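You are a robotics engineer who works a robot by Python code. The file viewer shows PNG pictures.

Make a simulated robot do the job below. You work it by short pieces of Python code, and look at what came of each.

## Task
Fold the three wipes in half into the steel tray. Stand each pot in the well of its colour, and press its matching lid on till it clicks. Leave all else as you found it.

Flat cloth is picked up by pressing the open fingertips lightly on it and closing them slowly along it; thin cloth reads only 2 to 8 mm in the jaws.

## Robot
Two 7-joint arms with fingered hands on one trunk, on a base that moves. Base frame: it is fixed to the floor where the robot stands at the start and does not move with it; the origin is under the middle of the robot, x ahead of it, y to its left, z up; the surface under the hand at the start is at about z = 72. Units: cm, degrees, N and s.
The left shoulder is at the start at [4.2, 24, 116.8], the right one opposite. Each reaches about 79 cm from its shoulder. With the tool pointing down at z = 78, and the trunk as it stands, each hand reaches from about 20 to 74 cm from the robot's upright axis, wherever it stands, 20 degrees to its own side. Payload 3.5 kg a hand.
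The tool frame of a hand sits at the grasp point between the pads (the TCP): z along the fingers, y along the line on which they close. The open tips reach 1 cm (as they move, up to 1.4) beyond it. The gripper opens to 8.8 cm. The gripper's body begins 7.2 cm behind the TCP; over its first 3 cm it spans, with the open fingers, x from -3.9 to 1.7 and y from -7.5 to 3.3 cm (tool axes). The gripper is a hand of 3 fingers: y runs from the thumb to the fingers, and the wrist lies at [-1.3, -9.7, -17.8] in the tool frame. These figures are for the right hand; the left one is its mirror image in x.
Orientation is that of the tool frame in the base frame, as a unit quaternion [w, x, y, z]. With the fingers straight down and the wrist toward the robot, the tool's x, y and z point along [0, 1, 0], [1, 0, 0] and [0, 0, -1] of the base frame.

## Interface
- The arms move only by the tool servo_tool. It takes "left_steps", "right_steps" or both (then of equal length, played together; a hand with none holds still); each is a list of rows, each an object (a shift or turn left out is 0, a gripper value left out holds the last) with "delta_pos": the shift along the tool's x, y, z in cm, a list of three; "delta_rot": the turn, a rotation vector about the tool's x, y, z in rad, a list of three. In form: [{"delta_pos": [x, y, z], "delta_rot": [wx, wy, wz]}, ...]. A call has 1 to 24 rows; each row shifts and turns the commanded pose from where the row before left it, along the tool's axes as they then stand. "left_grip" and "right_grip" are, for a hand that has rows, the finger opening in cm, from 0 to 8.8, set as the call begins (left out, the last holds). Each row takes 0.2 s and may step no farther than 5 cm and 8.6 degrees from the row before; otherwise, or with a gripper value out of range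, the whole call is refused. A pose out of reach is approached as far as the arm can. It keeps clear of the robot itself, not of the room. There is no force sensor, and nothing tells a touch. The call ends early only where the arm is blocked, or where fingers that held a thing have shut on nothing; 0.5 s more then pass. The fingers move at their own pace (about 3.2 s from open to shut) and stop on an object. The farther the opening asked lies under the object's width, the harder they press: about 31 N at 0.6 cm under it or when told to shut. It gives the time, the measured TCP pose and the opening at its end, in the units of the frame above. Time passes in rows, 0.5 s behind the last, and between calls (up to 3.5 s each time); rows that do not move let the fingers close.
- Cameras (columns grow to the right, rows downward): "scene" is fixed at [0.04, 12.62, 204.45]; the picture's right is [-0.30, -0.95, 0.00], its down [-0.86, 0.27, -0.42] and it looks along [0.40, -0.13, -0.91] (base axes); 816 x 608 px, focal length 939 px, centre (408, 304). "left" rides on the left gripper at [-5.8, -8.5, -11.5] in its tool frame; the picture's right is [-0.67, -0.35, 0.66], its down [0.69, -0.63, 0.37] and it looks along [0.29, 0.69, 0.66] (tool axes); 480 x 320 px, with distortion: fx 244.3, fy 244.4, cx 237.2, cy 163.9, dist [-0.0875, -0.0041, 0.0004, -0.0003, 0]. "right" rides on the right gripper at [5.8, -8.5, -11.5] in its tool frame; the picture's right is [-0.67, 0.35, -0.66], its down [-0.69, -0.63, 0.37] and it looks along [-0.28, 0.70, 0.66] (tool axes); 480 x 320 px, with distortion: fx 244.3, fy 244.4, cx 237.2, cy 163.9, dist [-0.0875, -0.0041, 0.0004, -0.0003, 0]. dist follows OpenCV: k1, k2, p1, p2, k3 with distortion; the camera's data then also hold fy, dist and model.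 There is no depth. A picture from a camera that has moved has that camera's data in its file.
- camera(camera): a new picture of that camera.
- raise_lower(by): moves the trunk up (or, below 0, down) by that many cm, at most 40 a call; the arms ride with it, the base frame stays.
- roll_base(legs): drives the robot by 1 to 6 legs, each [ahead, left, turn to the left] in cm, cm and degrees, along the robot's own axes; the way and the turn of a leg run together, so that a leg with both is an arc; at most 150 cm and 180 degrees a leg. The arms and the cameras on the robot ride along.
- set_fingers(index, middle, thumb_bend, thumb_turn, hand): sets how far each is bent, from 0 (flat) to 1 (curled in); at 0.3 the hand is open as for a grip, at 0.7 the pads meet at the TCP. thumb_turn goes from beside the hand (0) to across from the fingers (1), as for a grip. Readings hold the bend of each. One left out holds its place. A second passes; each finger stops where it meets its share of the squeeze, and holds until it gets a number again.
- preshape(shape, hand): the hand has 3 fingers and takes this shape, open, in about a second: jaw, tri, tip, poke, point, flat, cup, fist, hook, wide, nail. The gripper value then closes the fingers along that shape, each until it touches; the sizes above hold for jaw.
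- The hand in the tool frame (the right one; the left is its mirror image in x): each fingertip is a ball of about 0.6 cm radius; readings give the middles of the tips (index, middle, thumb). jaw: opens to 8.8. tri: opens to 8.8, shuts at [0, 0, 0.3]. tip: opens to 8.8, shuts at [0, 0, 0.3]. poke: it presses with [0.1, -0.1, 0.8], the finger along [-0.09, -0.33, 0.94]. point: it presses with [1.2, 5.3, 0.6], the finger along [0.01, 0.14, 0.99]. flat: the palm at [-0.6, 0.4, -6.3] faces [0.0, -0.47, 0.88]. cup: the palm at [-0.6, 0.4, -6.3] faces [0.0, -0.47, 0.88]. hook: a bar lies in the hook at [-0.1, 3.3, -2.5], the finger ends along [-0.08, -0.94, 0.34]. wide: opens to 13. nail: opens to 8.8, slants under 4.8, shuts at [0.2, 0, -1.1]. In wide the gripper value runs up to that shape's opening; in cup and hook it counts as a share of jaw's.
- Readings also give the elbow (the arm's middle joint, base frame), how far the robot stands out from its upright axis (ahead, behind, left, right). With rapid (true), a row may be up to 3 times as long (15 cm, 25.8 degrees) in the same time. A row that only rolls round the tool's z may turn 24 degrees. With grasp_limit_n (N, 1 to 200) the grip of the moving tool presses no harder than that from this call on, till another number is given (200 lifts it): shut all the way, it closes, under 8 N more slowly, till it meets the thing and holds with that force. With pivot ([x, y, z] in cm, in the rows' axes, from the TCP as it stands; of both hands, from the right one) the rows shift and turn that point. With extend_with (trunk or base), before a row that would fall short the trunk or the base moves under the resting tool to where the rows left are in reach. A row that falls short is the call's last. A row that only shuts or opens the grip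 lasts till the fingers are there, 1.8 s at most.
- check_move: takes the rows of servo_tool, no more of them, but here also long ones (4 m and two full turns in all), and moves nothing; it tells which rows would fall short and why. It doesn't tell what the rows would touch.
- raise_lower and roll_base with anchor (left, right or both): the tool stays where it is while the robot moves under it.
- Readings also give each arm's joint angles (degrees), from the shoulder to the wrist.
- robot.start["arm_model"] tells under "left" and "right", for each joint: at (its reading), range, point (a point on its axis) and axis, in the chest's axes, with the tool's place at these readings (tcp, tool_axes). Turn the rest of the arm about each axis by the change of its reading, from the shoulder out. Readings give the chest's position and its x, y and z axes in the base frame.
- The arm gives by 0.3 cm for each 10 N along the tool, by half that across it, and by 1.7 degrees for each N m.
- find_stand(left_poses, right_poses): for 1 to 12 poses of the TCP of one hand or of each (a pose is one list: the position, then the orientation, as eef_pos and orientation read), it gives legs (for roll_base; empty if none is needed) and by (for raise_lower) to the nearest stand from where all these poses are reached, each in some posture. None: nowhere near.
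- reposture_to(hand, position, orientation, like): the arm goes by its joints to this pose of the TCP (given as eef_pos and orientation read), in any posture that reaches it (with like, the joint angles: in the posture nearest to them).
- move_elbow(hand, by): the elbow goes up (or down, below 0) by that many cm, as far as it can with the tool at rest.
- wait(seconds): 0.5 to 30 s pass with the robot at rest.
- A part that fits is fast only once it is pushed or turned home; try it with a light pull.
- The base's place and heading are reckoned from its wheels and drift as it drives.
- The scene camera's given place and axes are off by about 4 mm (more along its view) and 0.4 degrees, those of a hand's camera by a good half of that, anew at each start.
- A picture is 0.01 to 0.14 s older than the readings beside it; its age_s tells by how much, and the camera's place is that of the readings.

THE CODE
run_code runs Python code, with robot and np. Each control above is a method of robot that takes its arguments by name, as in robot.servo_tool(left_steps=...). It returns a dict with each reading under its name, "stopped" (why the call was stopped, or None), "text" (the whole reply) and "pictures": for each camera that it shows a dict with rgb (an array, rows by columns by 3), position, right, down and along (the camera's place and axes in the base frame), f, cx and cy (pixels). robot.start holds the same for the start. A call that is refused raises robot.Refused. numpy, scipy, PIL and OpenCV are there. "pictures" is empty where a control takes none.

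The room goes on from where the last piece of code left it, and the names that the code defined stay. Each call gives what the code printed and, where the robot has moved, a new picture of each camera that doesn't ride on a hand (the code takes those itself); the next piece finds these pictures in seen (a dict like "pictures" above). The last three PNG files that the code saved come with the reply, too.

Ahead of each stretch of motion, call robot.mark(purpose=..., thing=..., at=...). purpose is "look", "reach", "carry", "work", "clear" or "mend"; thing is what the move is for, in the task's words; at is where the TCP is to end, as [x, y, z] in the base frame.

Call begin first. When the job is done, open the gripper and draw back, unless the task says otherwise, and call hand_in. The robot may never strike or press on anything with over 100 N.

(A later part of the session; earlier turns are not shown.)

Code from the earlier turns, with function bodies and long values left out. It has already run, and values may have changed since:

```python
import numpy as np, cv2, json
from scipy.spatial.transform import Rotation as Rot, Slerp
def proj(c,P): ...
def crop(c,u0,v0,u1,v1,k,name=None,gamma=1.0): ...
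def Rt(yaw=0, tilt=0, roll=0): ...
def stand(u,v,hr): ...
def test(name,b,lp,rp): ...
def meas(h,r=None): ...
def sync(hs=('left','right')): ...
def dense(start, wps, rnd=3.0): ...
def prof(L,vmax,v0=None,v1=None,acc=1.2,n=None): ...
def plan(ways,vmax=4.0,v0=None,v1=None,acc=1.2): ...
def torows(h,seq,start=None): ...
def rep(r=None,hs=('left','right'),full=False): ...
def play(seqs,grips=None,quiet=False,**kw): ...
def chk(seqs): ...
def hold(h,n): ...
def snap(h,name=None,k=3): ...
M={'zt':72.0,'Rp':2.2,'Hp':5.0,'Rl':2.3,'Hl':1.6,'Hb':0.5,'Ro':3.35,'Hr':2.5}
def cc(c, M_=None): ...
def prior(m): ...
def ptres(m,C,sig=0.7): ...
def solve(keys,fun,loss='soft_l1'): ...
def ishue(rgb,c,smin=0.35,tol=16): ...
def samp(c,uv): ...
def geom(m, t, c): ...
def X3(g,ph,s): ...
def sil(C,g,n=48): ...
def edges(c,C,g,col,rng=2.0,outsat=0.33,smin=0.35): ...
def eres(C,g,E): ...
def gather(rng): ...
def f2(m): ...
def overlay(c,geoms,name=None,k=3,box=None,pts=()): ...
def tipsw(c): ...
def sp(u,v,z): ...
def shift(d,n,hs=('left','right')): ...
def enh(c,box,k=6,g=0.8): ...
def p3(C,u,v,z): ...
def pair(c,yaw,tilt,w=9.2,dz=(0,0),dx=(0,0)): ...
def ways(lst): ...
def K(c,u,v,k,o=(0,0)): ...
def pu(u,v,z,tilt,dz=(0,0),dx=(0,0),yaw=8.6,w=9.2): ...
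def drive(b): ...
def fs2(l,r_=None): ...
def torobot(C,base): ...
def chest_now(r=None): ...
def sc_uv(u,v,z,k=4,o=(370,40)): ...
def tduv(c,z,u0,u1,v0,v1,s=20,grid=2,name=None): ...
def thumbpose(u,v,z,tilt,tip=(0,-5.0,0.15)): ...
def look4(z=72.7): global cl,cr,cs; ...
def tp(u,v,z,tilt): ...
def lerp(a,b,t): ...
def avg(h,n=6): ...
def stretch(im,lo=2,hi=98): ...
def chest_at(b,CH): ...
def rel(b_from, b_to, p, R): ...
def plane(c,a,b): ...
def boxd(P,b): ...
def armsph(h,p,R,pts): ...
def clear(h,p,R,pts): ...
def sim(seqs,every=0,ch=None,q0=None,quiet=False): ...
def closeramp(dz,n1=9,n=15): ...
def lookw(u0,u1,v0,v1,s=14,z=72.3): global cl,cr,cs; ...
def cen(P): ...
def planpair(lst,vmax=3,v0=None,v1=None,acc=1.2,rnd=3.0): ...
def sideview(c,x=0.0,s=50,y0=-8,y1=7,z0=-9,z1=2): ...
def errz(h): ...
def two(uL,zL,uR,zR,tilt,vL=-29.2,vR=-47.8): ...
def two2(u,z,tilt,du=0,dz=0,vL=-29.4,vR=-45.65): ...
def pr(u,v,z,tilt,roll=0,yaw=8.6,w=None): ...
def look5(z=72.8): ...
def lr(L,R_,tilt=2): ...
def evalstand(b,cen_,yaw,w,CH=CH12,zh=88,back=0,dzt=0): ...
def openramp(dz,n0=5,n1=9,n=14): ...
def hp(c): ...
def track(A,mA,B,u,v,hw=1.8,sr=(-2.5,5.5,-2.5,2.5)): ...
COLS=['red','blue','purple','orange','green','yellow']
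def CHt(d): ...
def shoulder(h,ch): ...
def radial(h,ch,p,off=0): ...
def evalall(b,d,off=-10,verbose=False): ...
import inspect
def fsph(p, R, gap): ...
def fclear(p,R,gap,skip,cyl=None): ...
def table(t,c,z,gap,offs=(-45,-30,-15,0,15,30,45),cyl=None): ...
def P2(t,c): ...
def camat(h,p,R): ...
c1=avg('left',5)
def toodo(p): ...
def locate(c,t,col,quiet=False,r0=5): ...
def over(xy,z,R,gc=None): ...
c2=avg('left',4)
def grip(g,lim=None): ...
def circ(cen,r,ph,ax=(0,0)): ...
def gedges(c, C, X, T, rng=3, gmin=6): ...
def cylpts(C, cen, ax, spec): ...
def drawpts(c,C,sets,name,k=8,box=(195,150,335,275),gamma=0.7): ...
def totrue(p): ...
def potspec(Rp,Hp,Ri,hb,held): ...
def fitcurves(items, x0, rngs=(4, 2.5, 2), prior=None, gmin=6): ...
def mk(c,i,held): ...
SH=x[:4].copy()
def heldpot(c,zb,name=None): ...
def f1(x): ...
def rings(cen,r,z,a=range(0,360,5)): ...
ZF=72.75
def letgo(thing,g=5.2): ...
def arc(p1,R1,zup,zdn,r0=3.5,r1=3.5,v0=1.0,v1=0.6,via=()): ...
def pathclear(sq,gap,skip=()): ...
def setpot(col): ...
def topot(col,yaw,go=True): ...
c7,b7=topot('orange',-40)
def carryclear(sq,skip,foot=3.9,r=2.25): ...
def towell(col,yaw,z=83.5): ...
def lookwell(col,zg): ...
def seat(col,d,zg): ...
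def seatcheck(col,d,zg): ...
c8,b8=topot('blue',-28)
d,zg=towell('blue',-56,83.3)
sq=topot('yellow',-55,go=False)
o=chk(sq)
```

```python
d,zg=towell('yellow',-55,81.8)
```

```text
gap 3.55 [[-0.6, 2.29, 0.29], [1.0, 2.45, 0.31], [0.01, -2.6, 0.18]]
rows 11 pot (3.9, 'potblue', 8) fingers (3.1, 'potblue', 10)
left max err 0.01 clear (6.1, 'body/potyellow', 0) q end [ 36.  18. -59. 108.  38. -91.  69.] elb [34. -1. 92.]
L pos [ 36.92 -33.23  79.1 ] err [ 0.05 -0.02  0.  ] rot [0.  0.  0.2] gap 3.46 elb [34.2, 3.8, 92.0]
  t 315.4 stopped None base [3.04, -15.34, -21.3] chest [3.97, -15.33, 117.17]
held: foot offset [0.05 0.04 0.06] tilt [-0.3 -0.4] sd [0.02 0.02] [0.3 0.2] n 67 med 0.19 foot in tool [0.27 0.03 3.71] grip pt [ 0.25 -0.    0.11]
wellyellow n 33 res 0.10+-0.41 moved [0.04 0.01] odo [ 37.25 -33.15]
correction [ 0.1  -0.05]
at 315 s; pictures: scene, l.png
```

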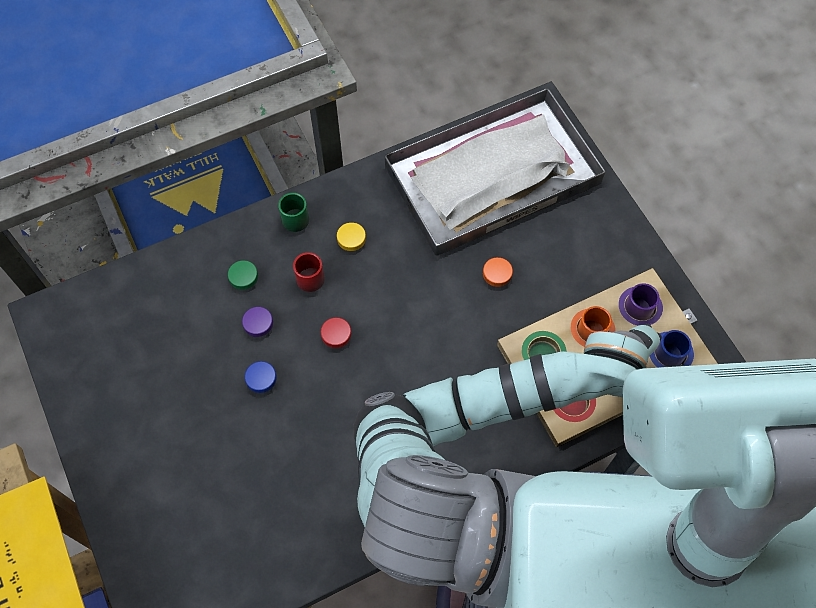

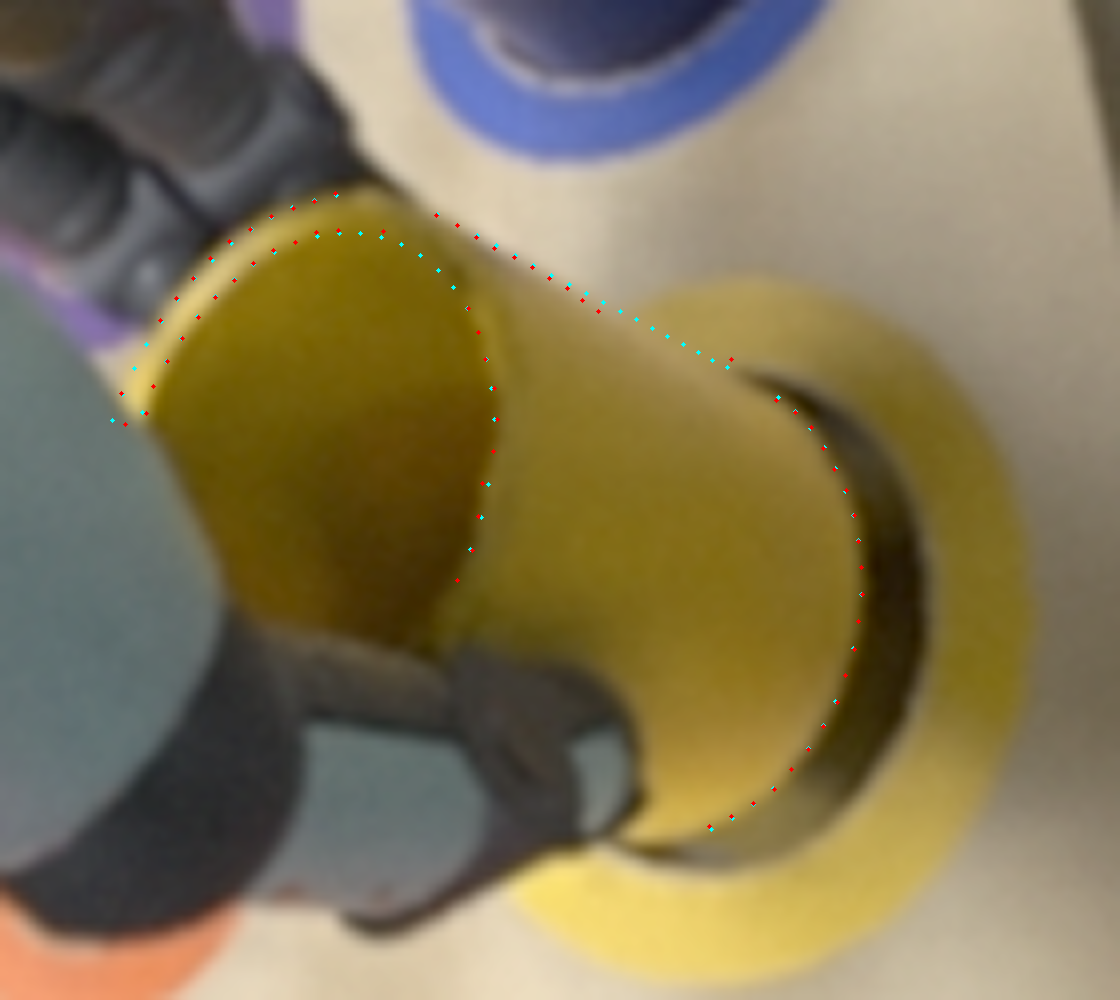

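```python
seatcheck('yellow',d*0.8,zg)
letgo('yellow pot'); setpot('yellow')
c10,b10=topot('red',-18)
```

```text
L pos [ 36.94 -33.17  76.55] err [-0.01  0.08  0.07] rot [0.  0.  0.2] gap 3.46 elb [33.7, 4.2, 91.7]
  t 316.7 stopped None base [3.04, -15.34, -21.3] chest [3.96, -15.32, 117.17]
z err 0.07 pot against well [-0.08  0.1   0.07] n 41 0.26
red rows 19 fingers (0.7, 'potred', 17)
left max err 0.01 clear (5.3, 'body/potred', 18) q end [ 22.  57. -26.  82.  59. -51.  37.] elb [ 38.  19. 101.]
L pos [67.57  6.29 75.98] err [ 0.    0.05 -0.07] rot [ 0.  -0.3 -0.1] gap 6.17 elb [34.4, 24.5, 101.1]
  t 323.0 stopped None base [3.04, -15.34, -21.3] chest [4.02, -15.17, 117.18]
held: foot offset [ 0.17  0.06 -0.07] tilt [0.  0.2] sd [0.02 0.01] [0.2 0.2] n 76 med 0.14 foot in tool [0.31 0.16 3.91] grip pt [0.32 0.19 0.31]
at 323 s; pictures: scene, l2.png, l.png
```

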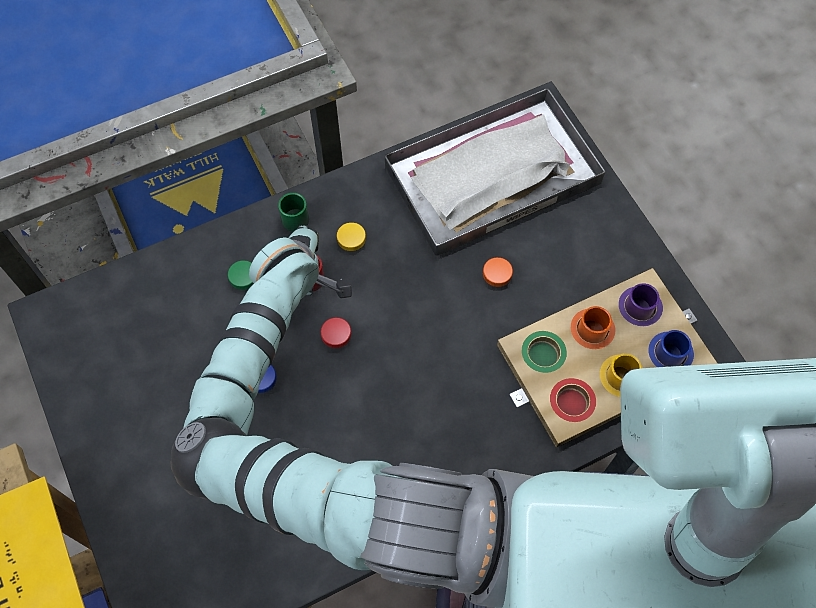

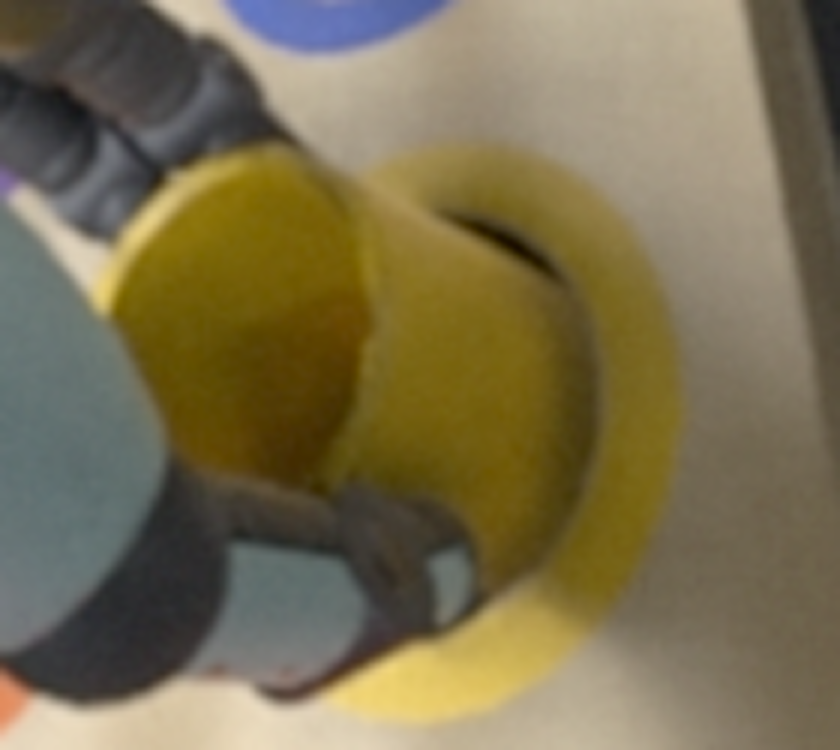

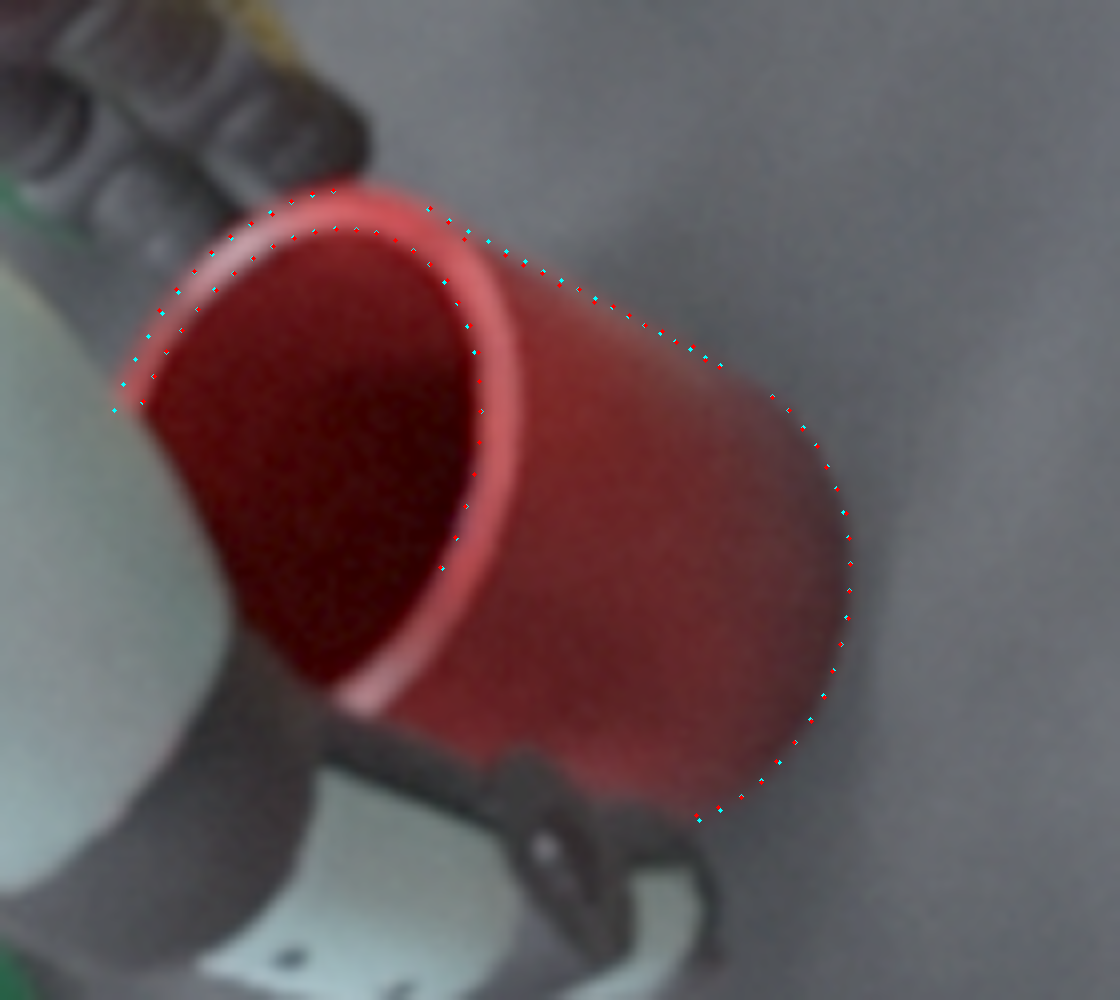

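```python
d,zg=towell('red',-48,82)
```

```text
gap 3.33 [[-0.59, 2.22, 0.36], [0.89, 2.41, 0.36], [-0.02, -2.64, 0.29]]
rows 17 pot (3.9, 'potyellow', 14) fingers (3.2, 'potyellow', 16)
left max err 0.01 clear (6.0, 'body/potred', 0) q end [ 24.  27. -57. 124.  34. -97.  74.] elb [32.  6. 91.]
L pos [ 35.72 -24.92  79.09] err [ 0.04 -0.05 -0.01] rot [-0.   0.1 -0.1] gap 3.24 elb [30.7, 11.3, 90.6]
  t 328.7 stopped None base [3.04, -15.34, -21.3] chest [3.95, -15.28, 117.19]
held: foot offset [ 0.02  0.09 -0.1 ] tilt [0.2 1.6] sd [0.02 0.02] [0.3 0.2] n 71 med 0.24 foot in tool [ 0.28 -0.02  3.88] grip pt [0.34 0.06 0.28]
wellred n 33 res 0.10+-0.14 moved [-0.02  0.06] odo [ 35.99 -24.73]
correction [ 0.08 -0.  ]
at 329 s; pictures: scene, l.png
```

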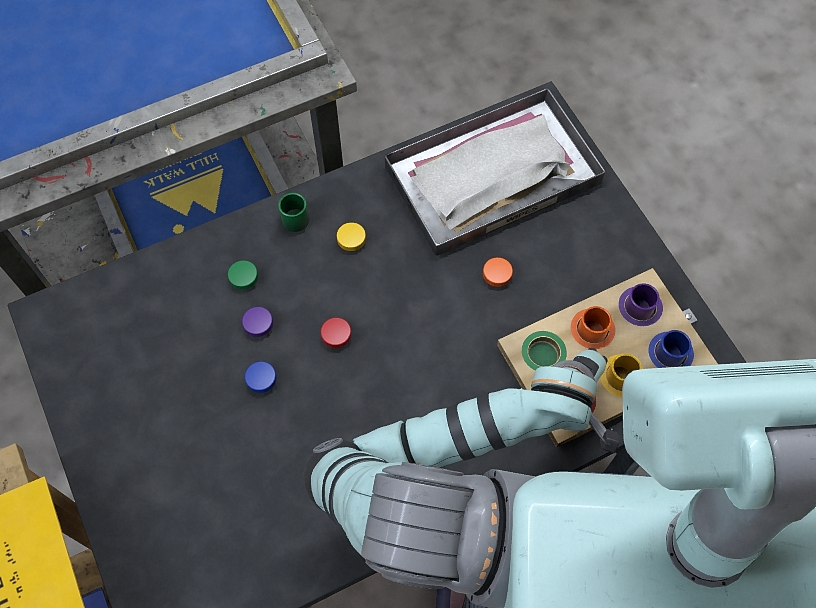

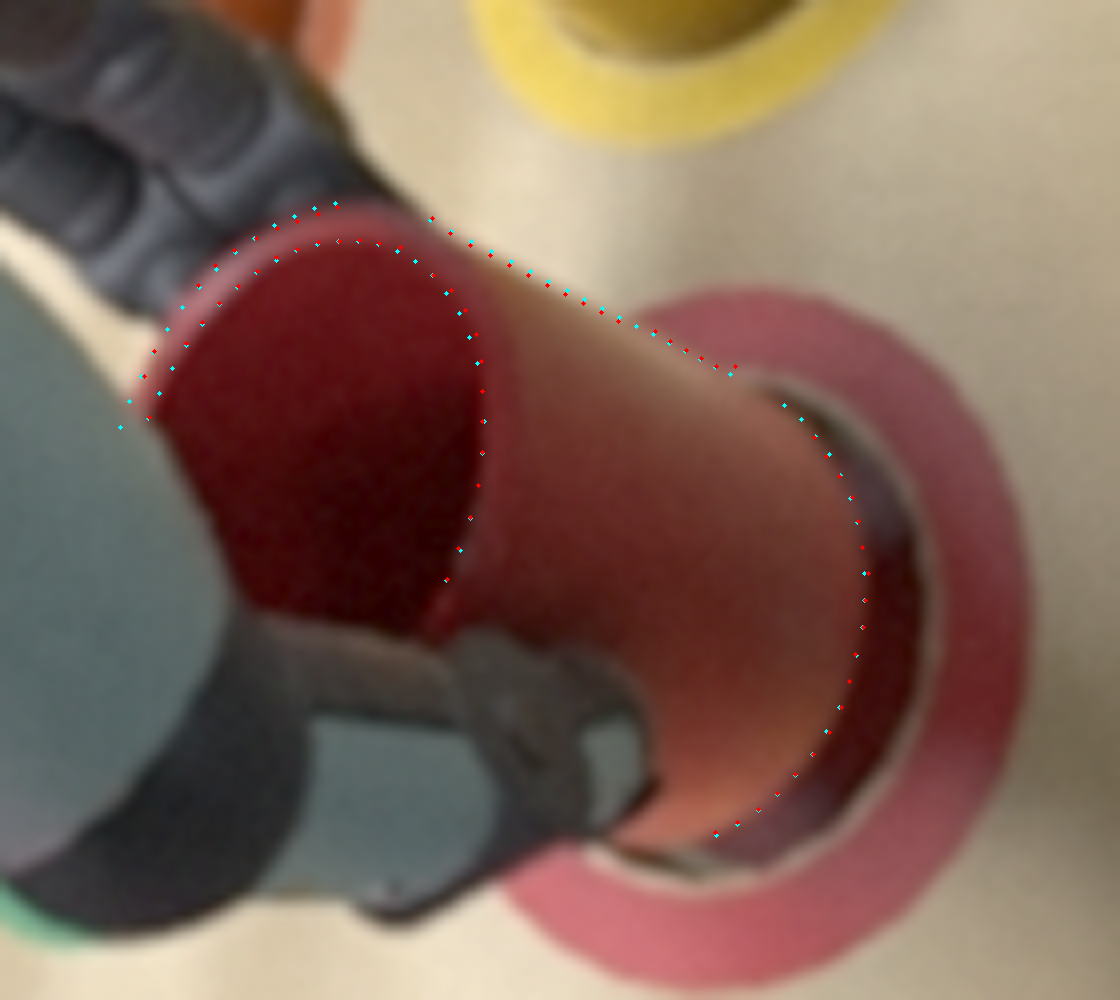

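```python
seatcheck('red',d,zg); rep(hs=('left',),full=True)
letgo('red pot'); setpot('red')
sq=topot('green',-4,go=False); o=chk(sq)
if o['text'].startswith('every row is in reach'): c11,b11=topot('green',-4)
```

```text
L pos [ 35.77 -24.85  76.57] err [0.01 0.03 0.07] rot [-0.   0.1 -0.1] gap 3.24 elb [30.4, 11.8, 90.6]
  t 330.2 stopped None base [3.04, -15.34, -21.3] chest [3.9, -15.26, 117.19]
z err 0.07 pot against well [ 0.31  0.02 -0.23] n 44 0.12
L pos [ 35.77 -24.85  76.57] err [0.01 0.03 0.07] rot [-0.   0.1 -0.1] gap 3.24 elb [30.4, 11.8, 90.6] q [23.1, 27.4, -58.1, 120.5, 29.4, -91.1, 72.6] tips [[-0.59, 2.22, 0.36], [0.99, 2.35, 0.46], [0.0, -2.59, 0.41]] bend [0.55, 0.54, 0.55, 1.0]
  t 330.2 stopped None base [3.04, -15.34, -21.3] chest [3.9, -15.26, 117.19]
green rows 19 fingers (0.7, 'potgreen', 17)
left max err 0.01 clear (5.3, 'body/potgreen', 18) q end [ 45.  43. -25.  43.  55. -49.  31.] elb [ 44.   7. 102.]
check: every row is in reach
left fingertips at the last pose, as now bent (base frame): [[81.9, 5.0, 75.6], [82.0, 6.4, 75.6], [75.4, 6.0, 75.7]]
green rows 19 fingers (0.7, 'potgreen', 17)
left max err 0.01 clear (5.3, 'body/potgreen', 18) q end [ 45.  43. -25.  43.  55. -49.  31.] elb [ 44.   7. 102.]
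L pos [78.76  5.73 76.03] err [ 0.03  0.06 -0.02] rot [-0.  -0.2  0.1] gap 6.41 elb [41.8, 13.7, 101.4]
  t 336.3 stopped None base [3.04, -15.34, -21.3] chest [4.06, -15.2, 117.23]
held: foot offset [0.08 0.09 0.06] tilt [0.3 0.3] sd [0.02 0.01] [0.2 0.3] n 69 med 0.19 foot in tool [0.3  0.1  3.83] grip pt [0.28 0.12 0.23]
at 336 s; pictures: scene, l2.png, l.png
```

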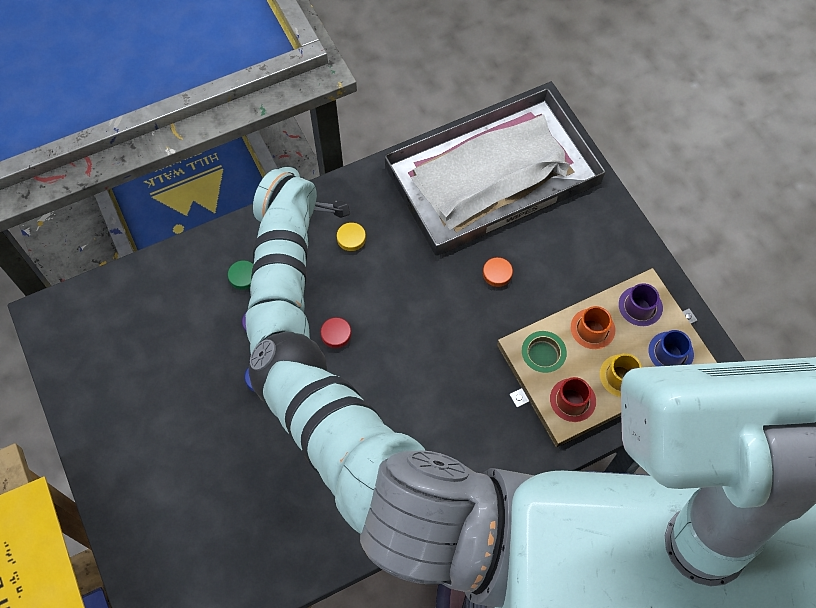

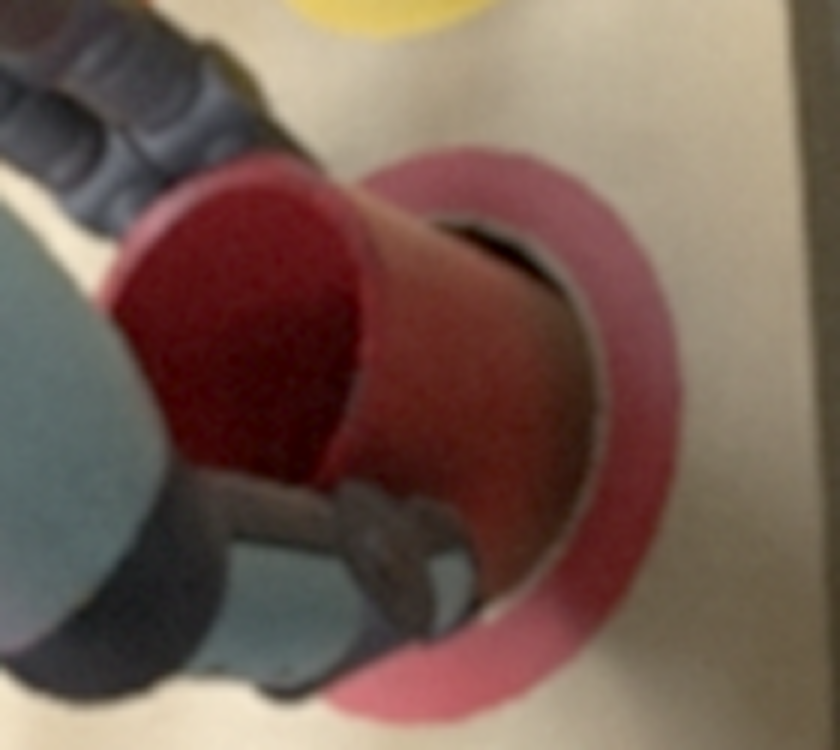

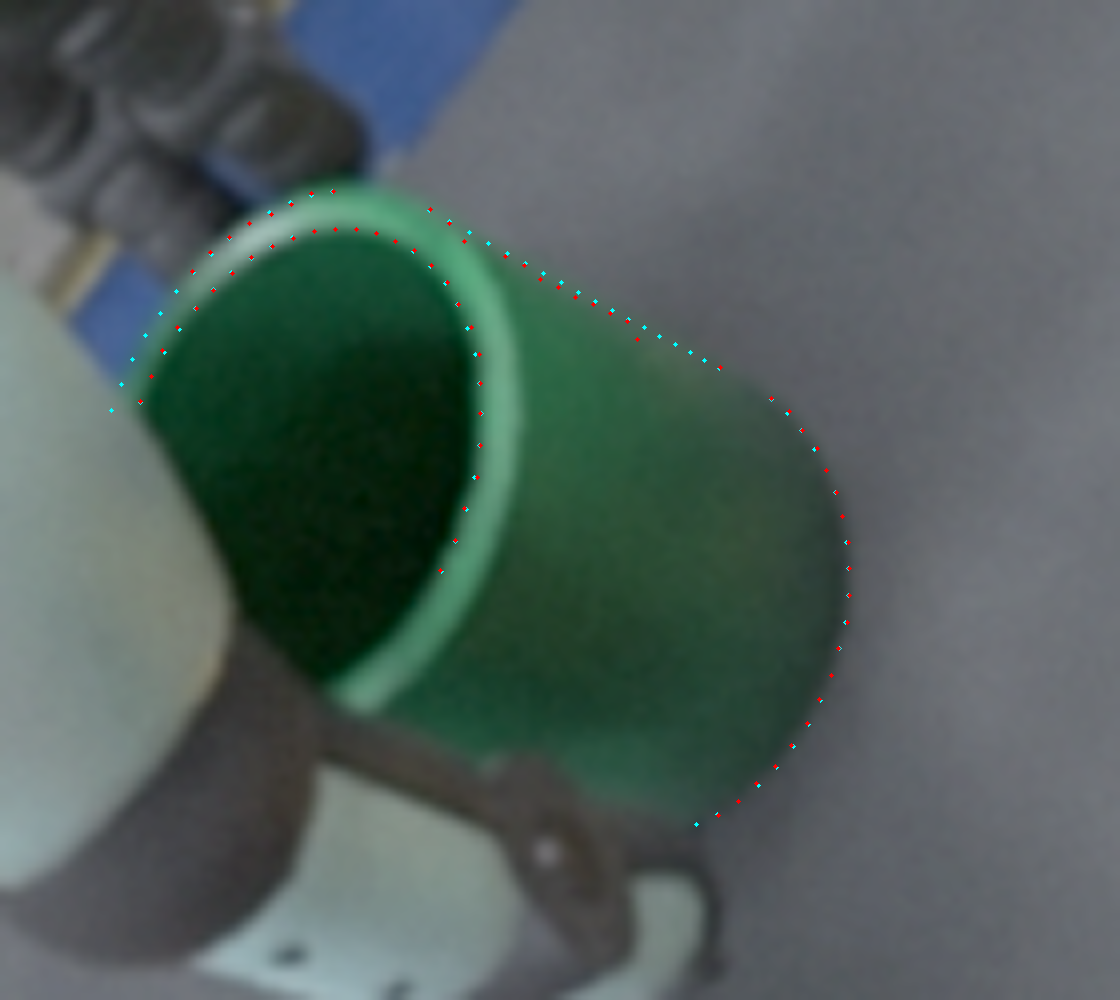

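```python
exec(inspect.getsource(towell).replace('3.3<','3.0<'))
d,zg=towell('green',-42,82)
```

```text
gap 3.58 [[-0.46, 2.2, 0.22], [0.93, 2.35, 0.28], [0.0, -2.61, 0.38]]
rows 17 pot (3.9, 'potorange', 14) fingers (3.3, 'potorange', 16)
left max err 0.01 clear (6.1, 'body/potgreen', 0) q end [ 27.  29. -47. 116.  38. -91.  69.] elb [35.  7. 92.]
L pos [ 44.16 -23.6   79.09] err [ 0.05  0.08 -0.01] rot [ 0.  -0.1  0. ] gap 3.4 elb [33.4, 12.0, 92.4]
  t 341.9 stopped None base [3.04, -15.34, -21.3] chest [3.96, -15.27, 117.23]
held: foot offset [-0.01  0.11 -0.03] tilt [-0.9  0.9] sd [0.02 0.01] [0.3 0.2] n 70 med 0.17 foot in tool [ 0.27 -0.05  3.81] grip pt [ 0.35 -0.04  0.21]
wellgreen n 26 res 0.11+-0.12 moved [-0.03  0.12] odo [ 44.4  -23.44]
correction [ 0.09 -0.08]
at 342 s; pictures: scene, l.png
```

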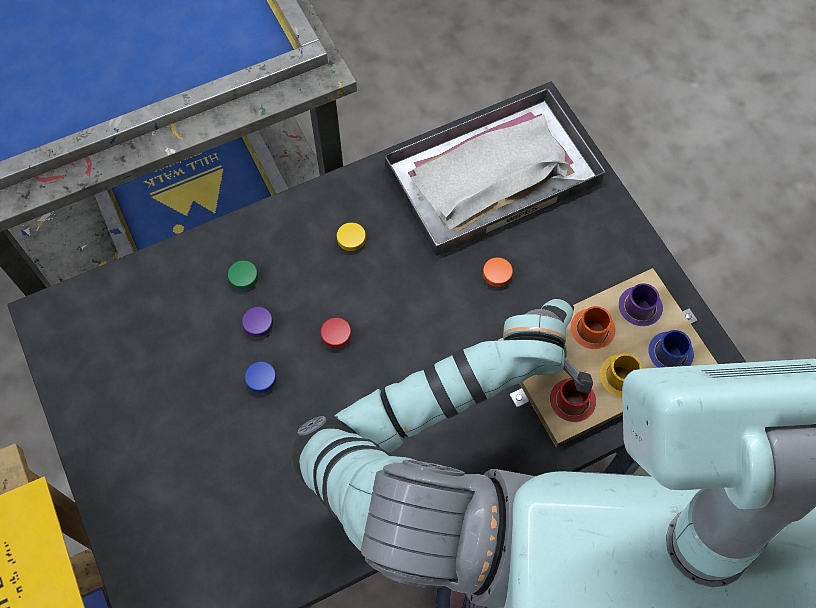

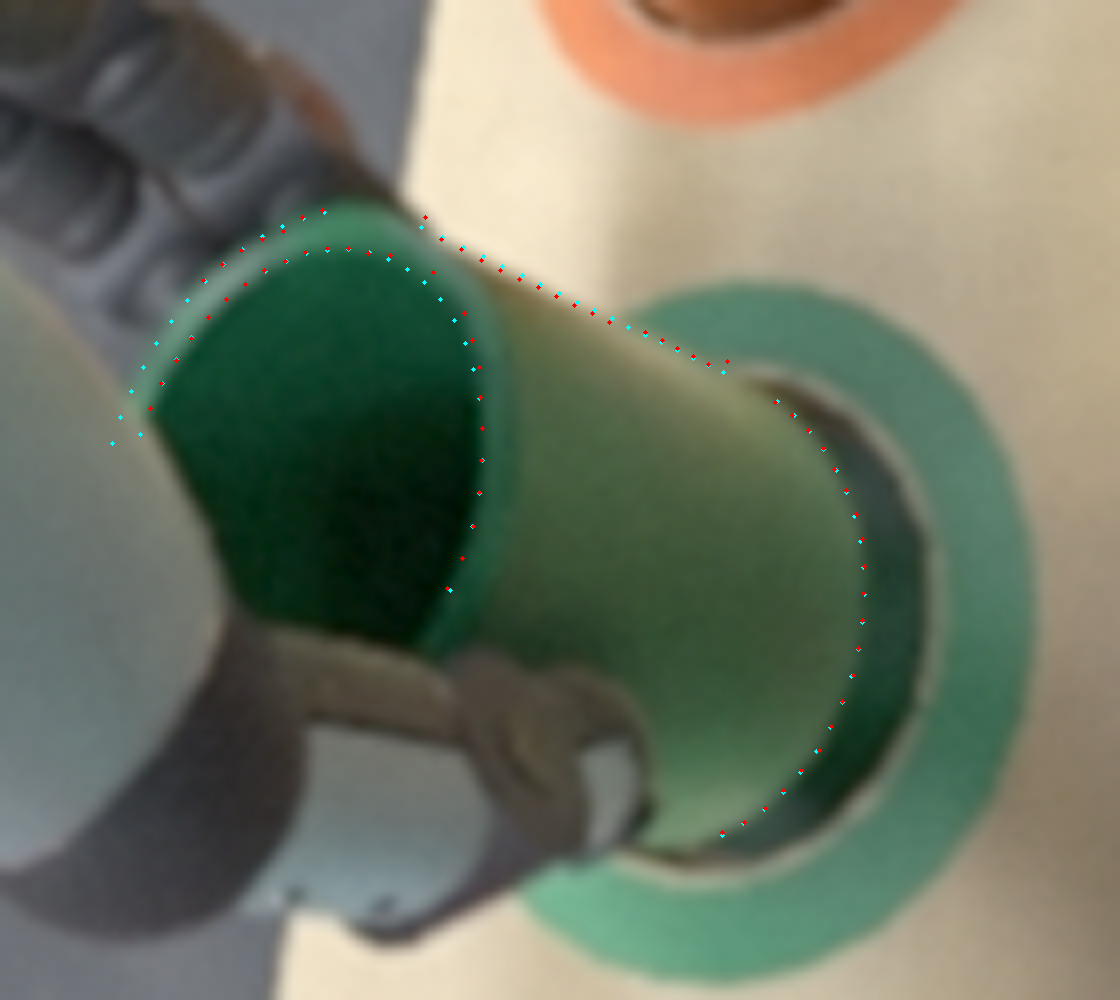

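```python
seatcheck('green',d,zg)
letgo('green pot'); setpot('green')
def lidspec(Rl,Hl,Hb,held=False):
    if held:
        return [('c',a,Rl,Hb) for a in range(-10,75,5)]+[('c',a,Rl,Hl) for a in range(-10,190,5)]+[('s',1,Rl,h) for h in np.arange(Hb+0.2,Hl-0.1,0.2)]
    return [('c',a,Rl,Hb) for a in range(-70,75,6)]+[('c',a,Rl,Hl) for a in range(0,360,6)]+[('s',s_,Rl,h) for s_ in(1,-1) for h in np.arange(0.7,1.5,0.3)]
def mkl(c):
    C=cc(c); return (c,lambda x: cylpts(C,np.array([x[3],x[4],M['zt']]),(0,0),lidspec(*x[:3])))
its=[mkl(c1),mkl(c2)]
x,sd,r,Es=fitcurves(its,[2.23,1.75,0.39,*P2('lid','orange')]); print(x.round(3),sd.round(3),len(r),np.median(np.abs(r)).round(2))
drawpts(c2,cc(c2),[(proj(cc(c2),its[1][1](x)[0]),(0,255,255))],'l.png',k=14,box=(245,75,320,150),gamma=0.6)
for c in (c7,c8,c10,c11): print(c['id'],{col:proj(cc(c),np.r_[P2('lid',col),73]).round(0).tolist() for col in COLS})
```

```text
L pos [ 44.25 -23.67  76.54] err [0.05 0.08 0.05] rot [ 0.2 -0.2 -0.1] gap 3.42 elb [32.8, 12.1, 92.1]
  t 343.2 stopped None base [3.04, -15.34, -21.3] chest [3.94, -15.26, 117.23]
z err 0.05 pot against well [ 0.27 -0.01 -0.22] n 45 0.24
[  2.289   1.628   0.433  59.673 -21.738] [0.007 0.033 0.037 0.017 0.029] 176 0.16
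244 {'red': [169.0, 415.0], 'blue': [-23948.0, 153.0], 'purple': [-23948.0, 439.0], 'orange': [247.0, 109.0], 'green': [88.0, 404.0], 'yellow': [124.0, 267.0]}
247 {'red': [282.0, 400.0], 'blue': [-23948.0, 118.0], 'purple': [167.0, 439.0], 'orange': [412.0, 5.0], 'green': [127.0, 367.0], 'yellow': [196.0, 199.0]}
253 {'red': [426.0, 320.0], 'blue': [-23948.0, 335.0], 'purple': [234.0, 384.0], 'orange': [-23948.0, 136.0], 'green': [181.0, 291.0], 'yellow': [282.0, 109.0]}
256 {'red': [-23948.0, -78281.0], 'blue': [-23948.0, -158261.0], 'purple': [-23948.0, 358.0], 'orange': [-23948.0, -20055.0], 'green': [215.0, 402.0], 'yellow': [429.0, 208.0]}
at 344 s; pictures: scene, l2.png, l.png
```

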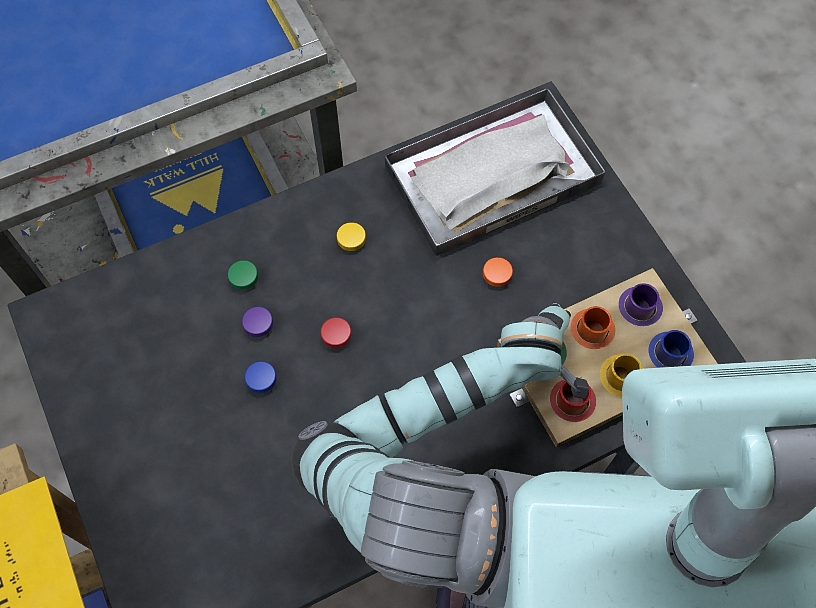

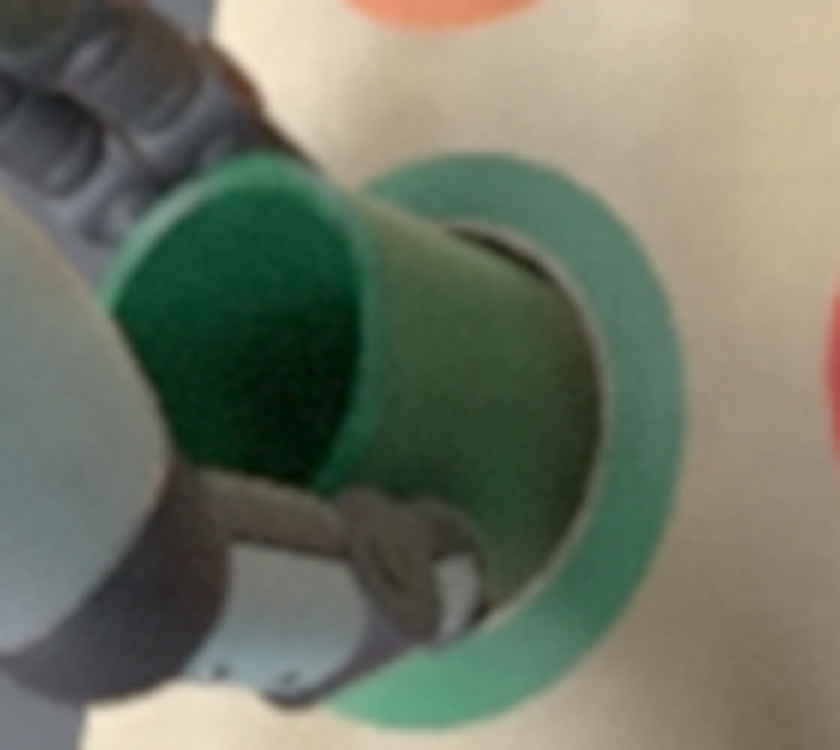

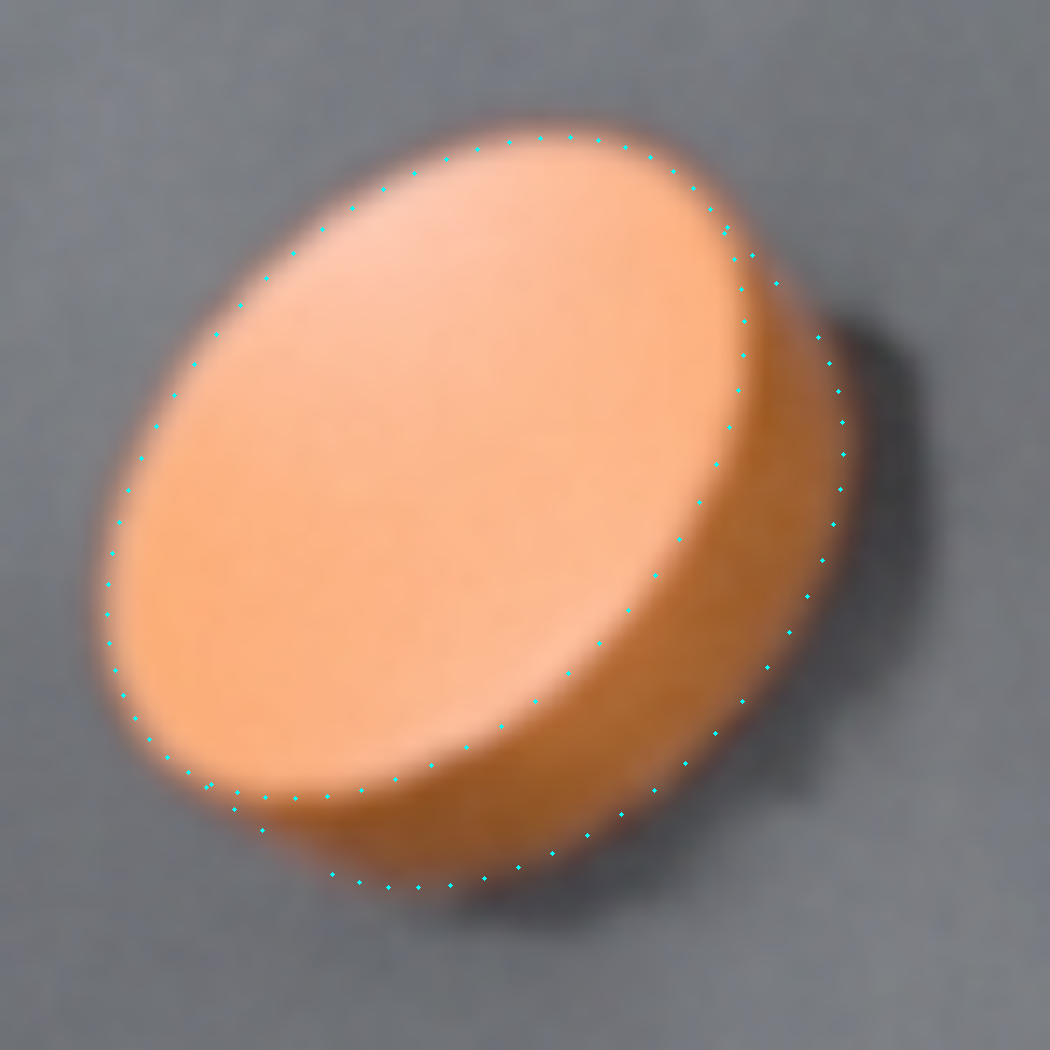

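```python
LS=np.array([2.28,1.63,0.43]); M['Rl'],M['Hl'],M['Hb']=LS; M['lidorangex'],M['lidorangey']=x[3],x[4]
GC=np.array([0.28,0.05,0.])
def heldlid(c,zb,name=None,zs=0.1):
    # zb: height of the plug's end
    C=cc(c); pT,RT=c['tool']; mid=totrue(pT+RT@GC)
    f=lambda x: cylpts(C,np.array([mid[0]+x[0],mid[1]+x[1],zb+x[2]]),x[3:5],lidspec(*LS,True))
    x,sd,r,Es=fitcurves([(c,f)],np.zeros(5),prior=lambda x:np.array([x[2]/zs*0.4,x[3]/0.06*0.4,x[4]/0.06*0.4]))
    bot=np.array([mid[0]+x[0],mid[1]+x[1],zb+x[2]]); axis=Rot.from_rotvec([x[3],x[4],0]).apply([0,0,1])
    print('lid: offset',x[:3].round(2),'tilt',np.degrees(x[3:]).round(1),'sd',sd[:3].round(2),np.degrees(sd[3:]).round(1),'n',len(r),'med',np.median(np.abs(r)).round(2),
          'plug in tool',(RT.T@(np.r_[toodo(bot),bot[2]]-pT)).round(2),'z',bot[2].round(2))
    c['lidpts']=[(proj(C,f(x)[0]),(0,255,255)),(Es[0][:,1:3],(255,0,0))]
    if name: drawpts(c,C,c['lidpts'],name)
    return bot,axis
def tolid(col,yaw,go=True,zup=84.5):
    R=Rt(yaw); p=over(toodo(P2('lid',col)),73.5,R); sq=arc(p,R,zup,81,v1=0.5)
    pc=pathclear(sq,6.2); print(col,'rows',len(sq['left']),'fingers',pc); sim(sq); assert pc[0]>0.4
    if not go: return sq
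    robot.mark(purpose='reach',thing=col+' lid',at=p.round(1).tolist())
    play(sq,grips={'left':6.2})
    c=avg('left',4); c['st']='S'; b,ax=heldlid(c,M['zt'],'l.png'); return c,b
c12,b12=tolid('orange',-45,zup=83)
```

```text
orange rows 11 fingers (0.8, 'lidorange', 9)
left max err 0.01 clear (5.7, 'cam/potgreen', 10) q end [ 38.  31. -43.  81.  47. -59.  37.] elb [39.  4. 96.]
L pos [ 59.42 -21.88  73.53] err [0.05 0.13 0.03] rot [ 0.2 -0.2  0.2] gap 6.46 elb [38.0, 10.0, 95.6]
  t 346.9 stopped None base [3.04, -15.34, -21.3] chest [4.01, -15.26, 117.21]
lid: offset [-0.12 -0.02  0.01] tilt [ 0.3 -0.8] sd [0.06 0.03 0.07] [0.7 0.4] n 61 med 0.14 plug in tool [ 0.18 -0.02  1.38] z 72.15
at 347 s; pictures: scene, l.png
```

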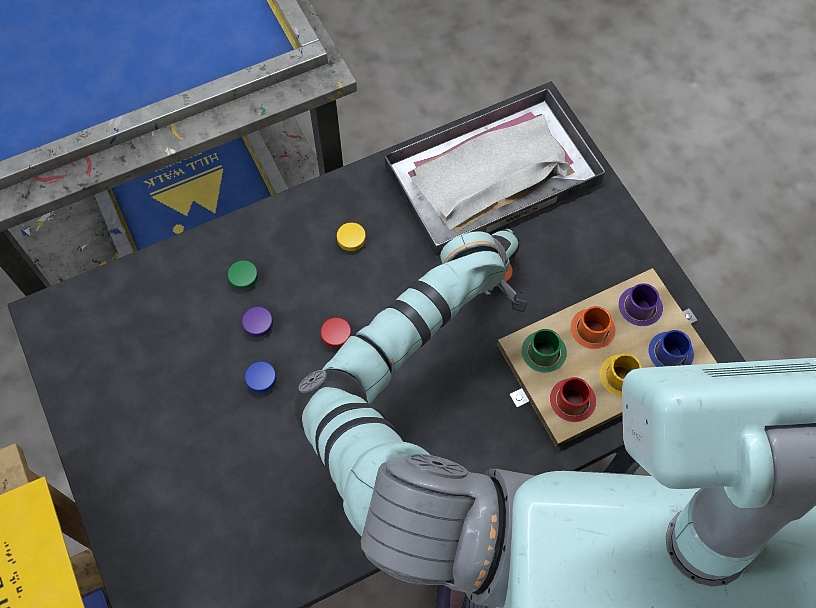

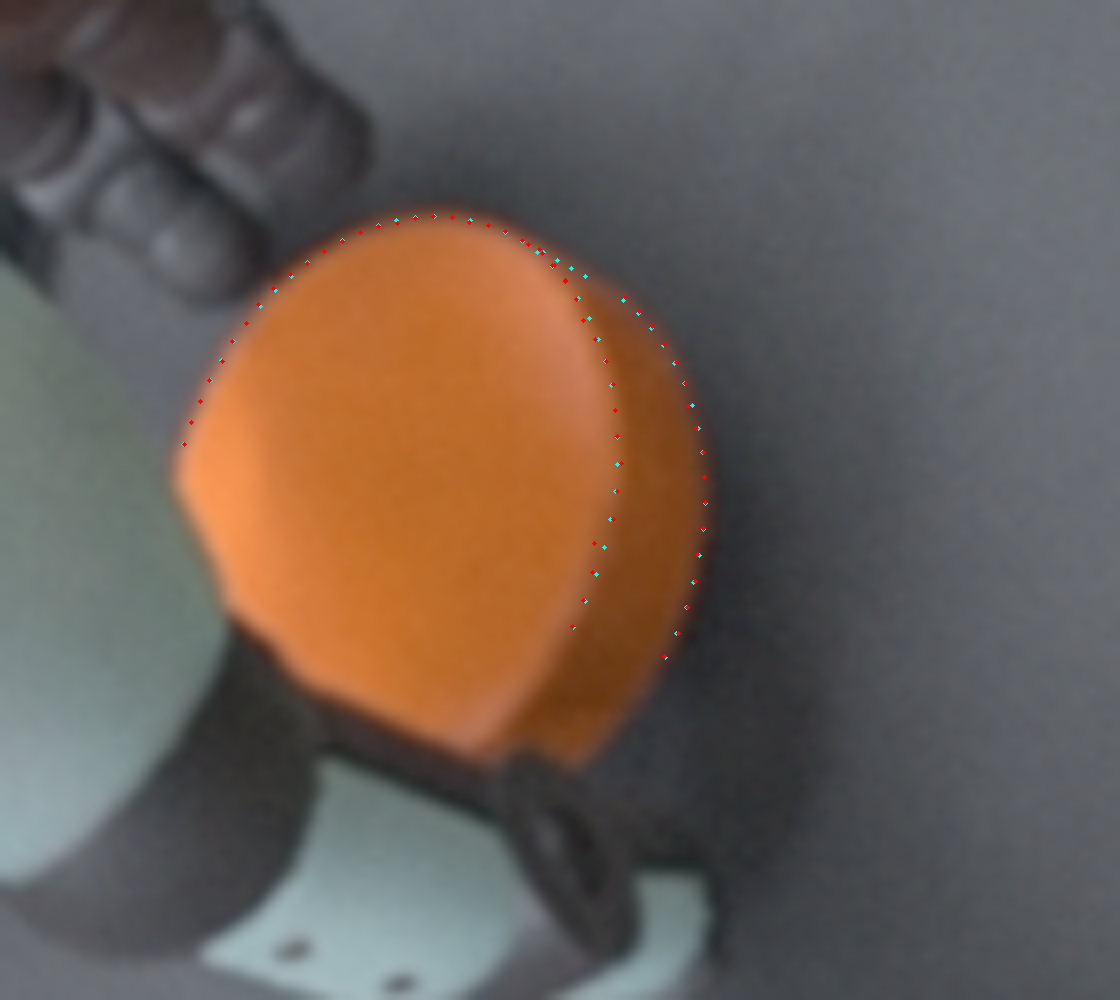

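```python
grip(2.8,28); rep(hs=('left',),full=True)
c13=avg('left',4); c13['st']='S'; b13,ax=heldlid(c13,M['zt'],'l.png')
```

```text
L pos [ 59.38 -21.95  73.5 ] err [0.01 0.06 0.  ] rot [ 0.1 -0.2  0.2] gap 3.2 elb [38.0, 10.0, 95.5] q [37.8, 31.6, -42.5, 81.9, 46.5, -59.5, 38.1] tips [[-0.36, 2.29, 0.32], [1.01, 2.27, 0.38], [-0.05, -2.7, 0.35]] bend [0.55, 0.54, 0.55, 1.0]
  t 348.4 stopped None base [3.04, -15.34, -21.3] chest [4.01, -15.27, 117.21]
code132:21: RuntimeWarning: invalid value encountered in arccos
  else: ph=a0+a*np.arccos(r/D); T.append([0,0,1.])
lid: offset [-0.03 -0.01 -0.06] tilt [-0.4 -1.4] sd [0.06 0.03 0.07] [0.8 0.4] n 62 med 0.17 plug in tool [0.25 0.04 1.42] z 72.09
at 348 s; pictures: scene, l.png
```

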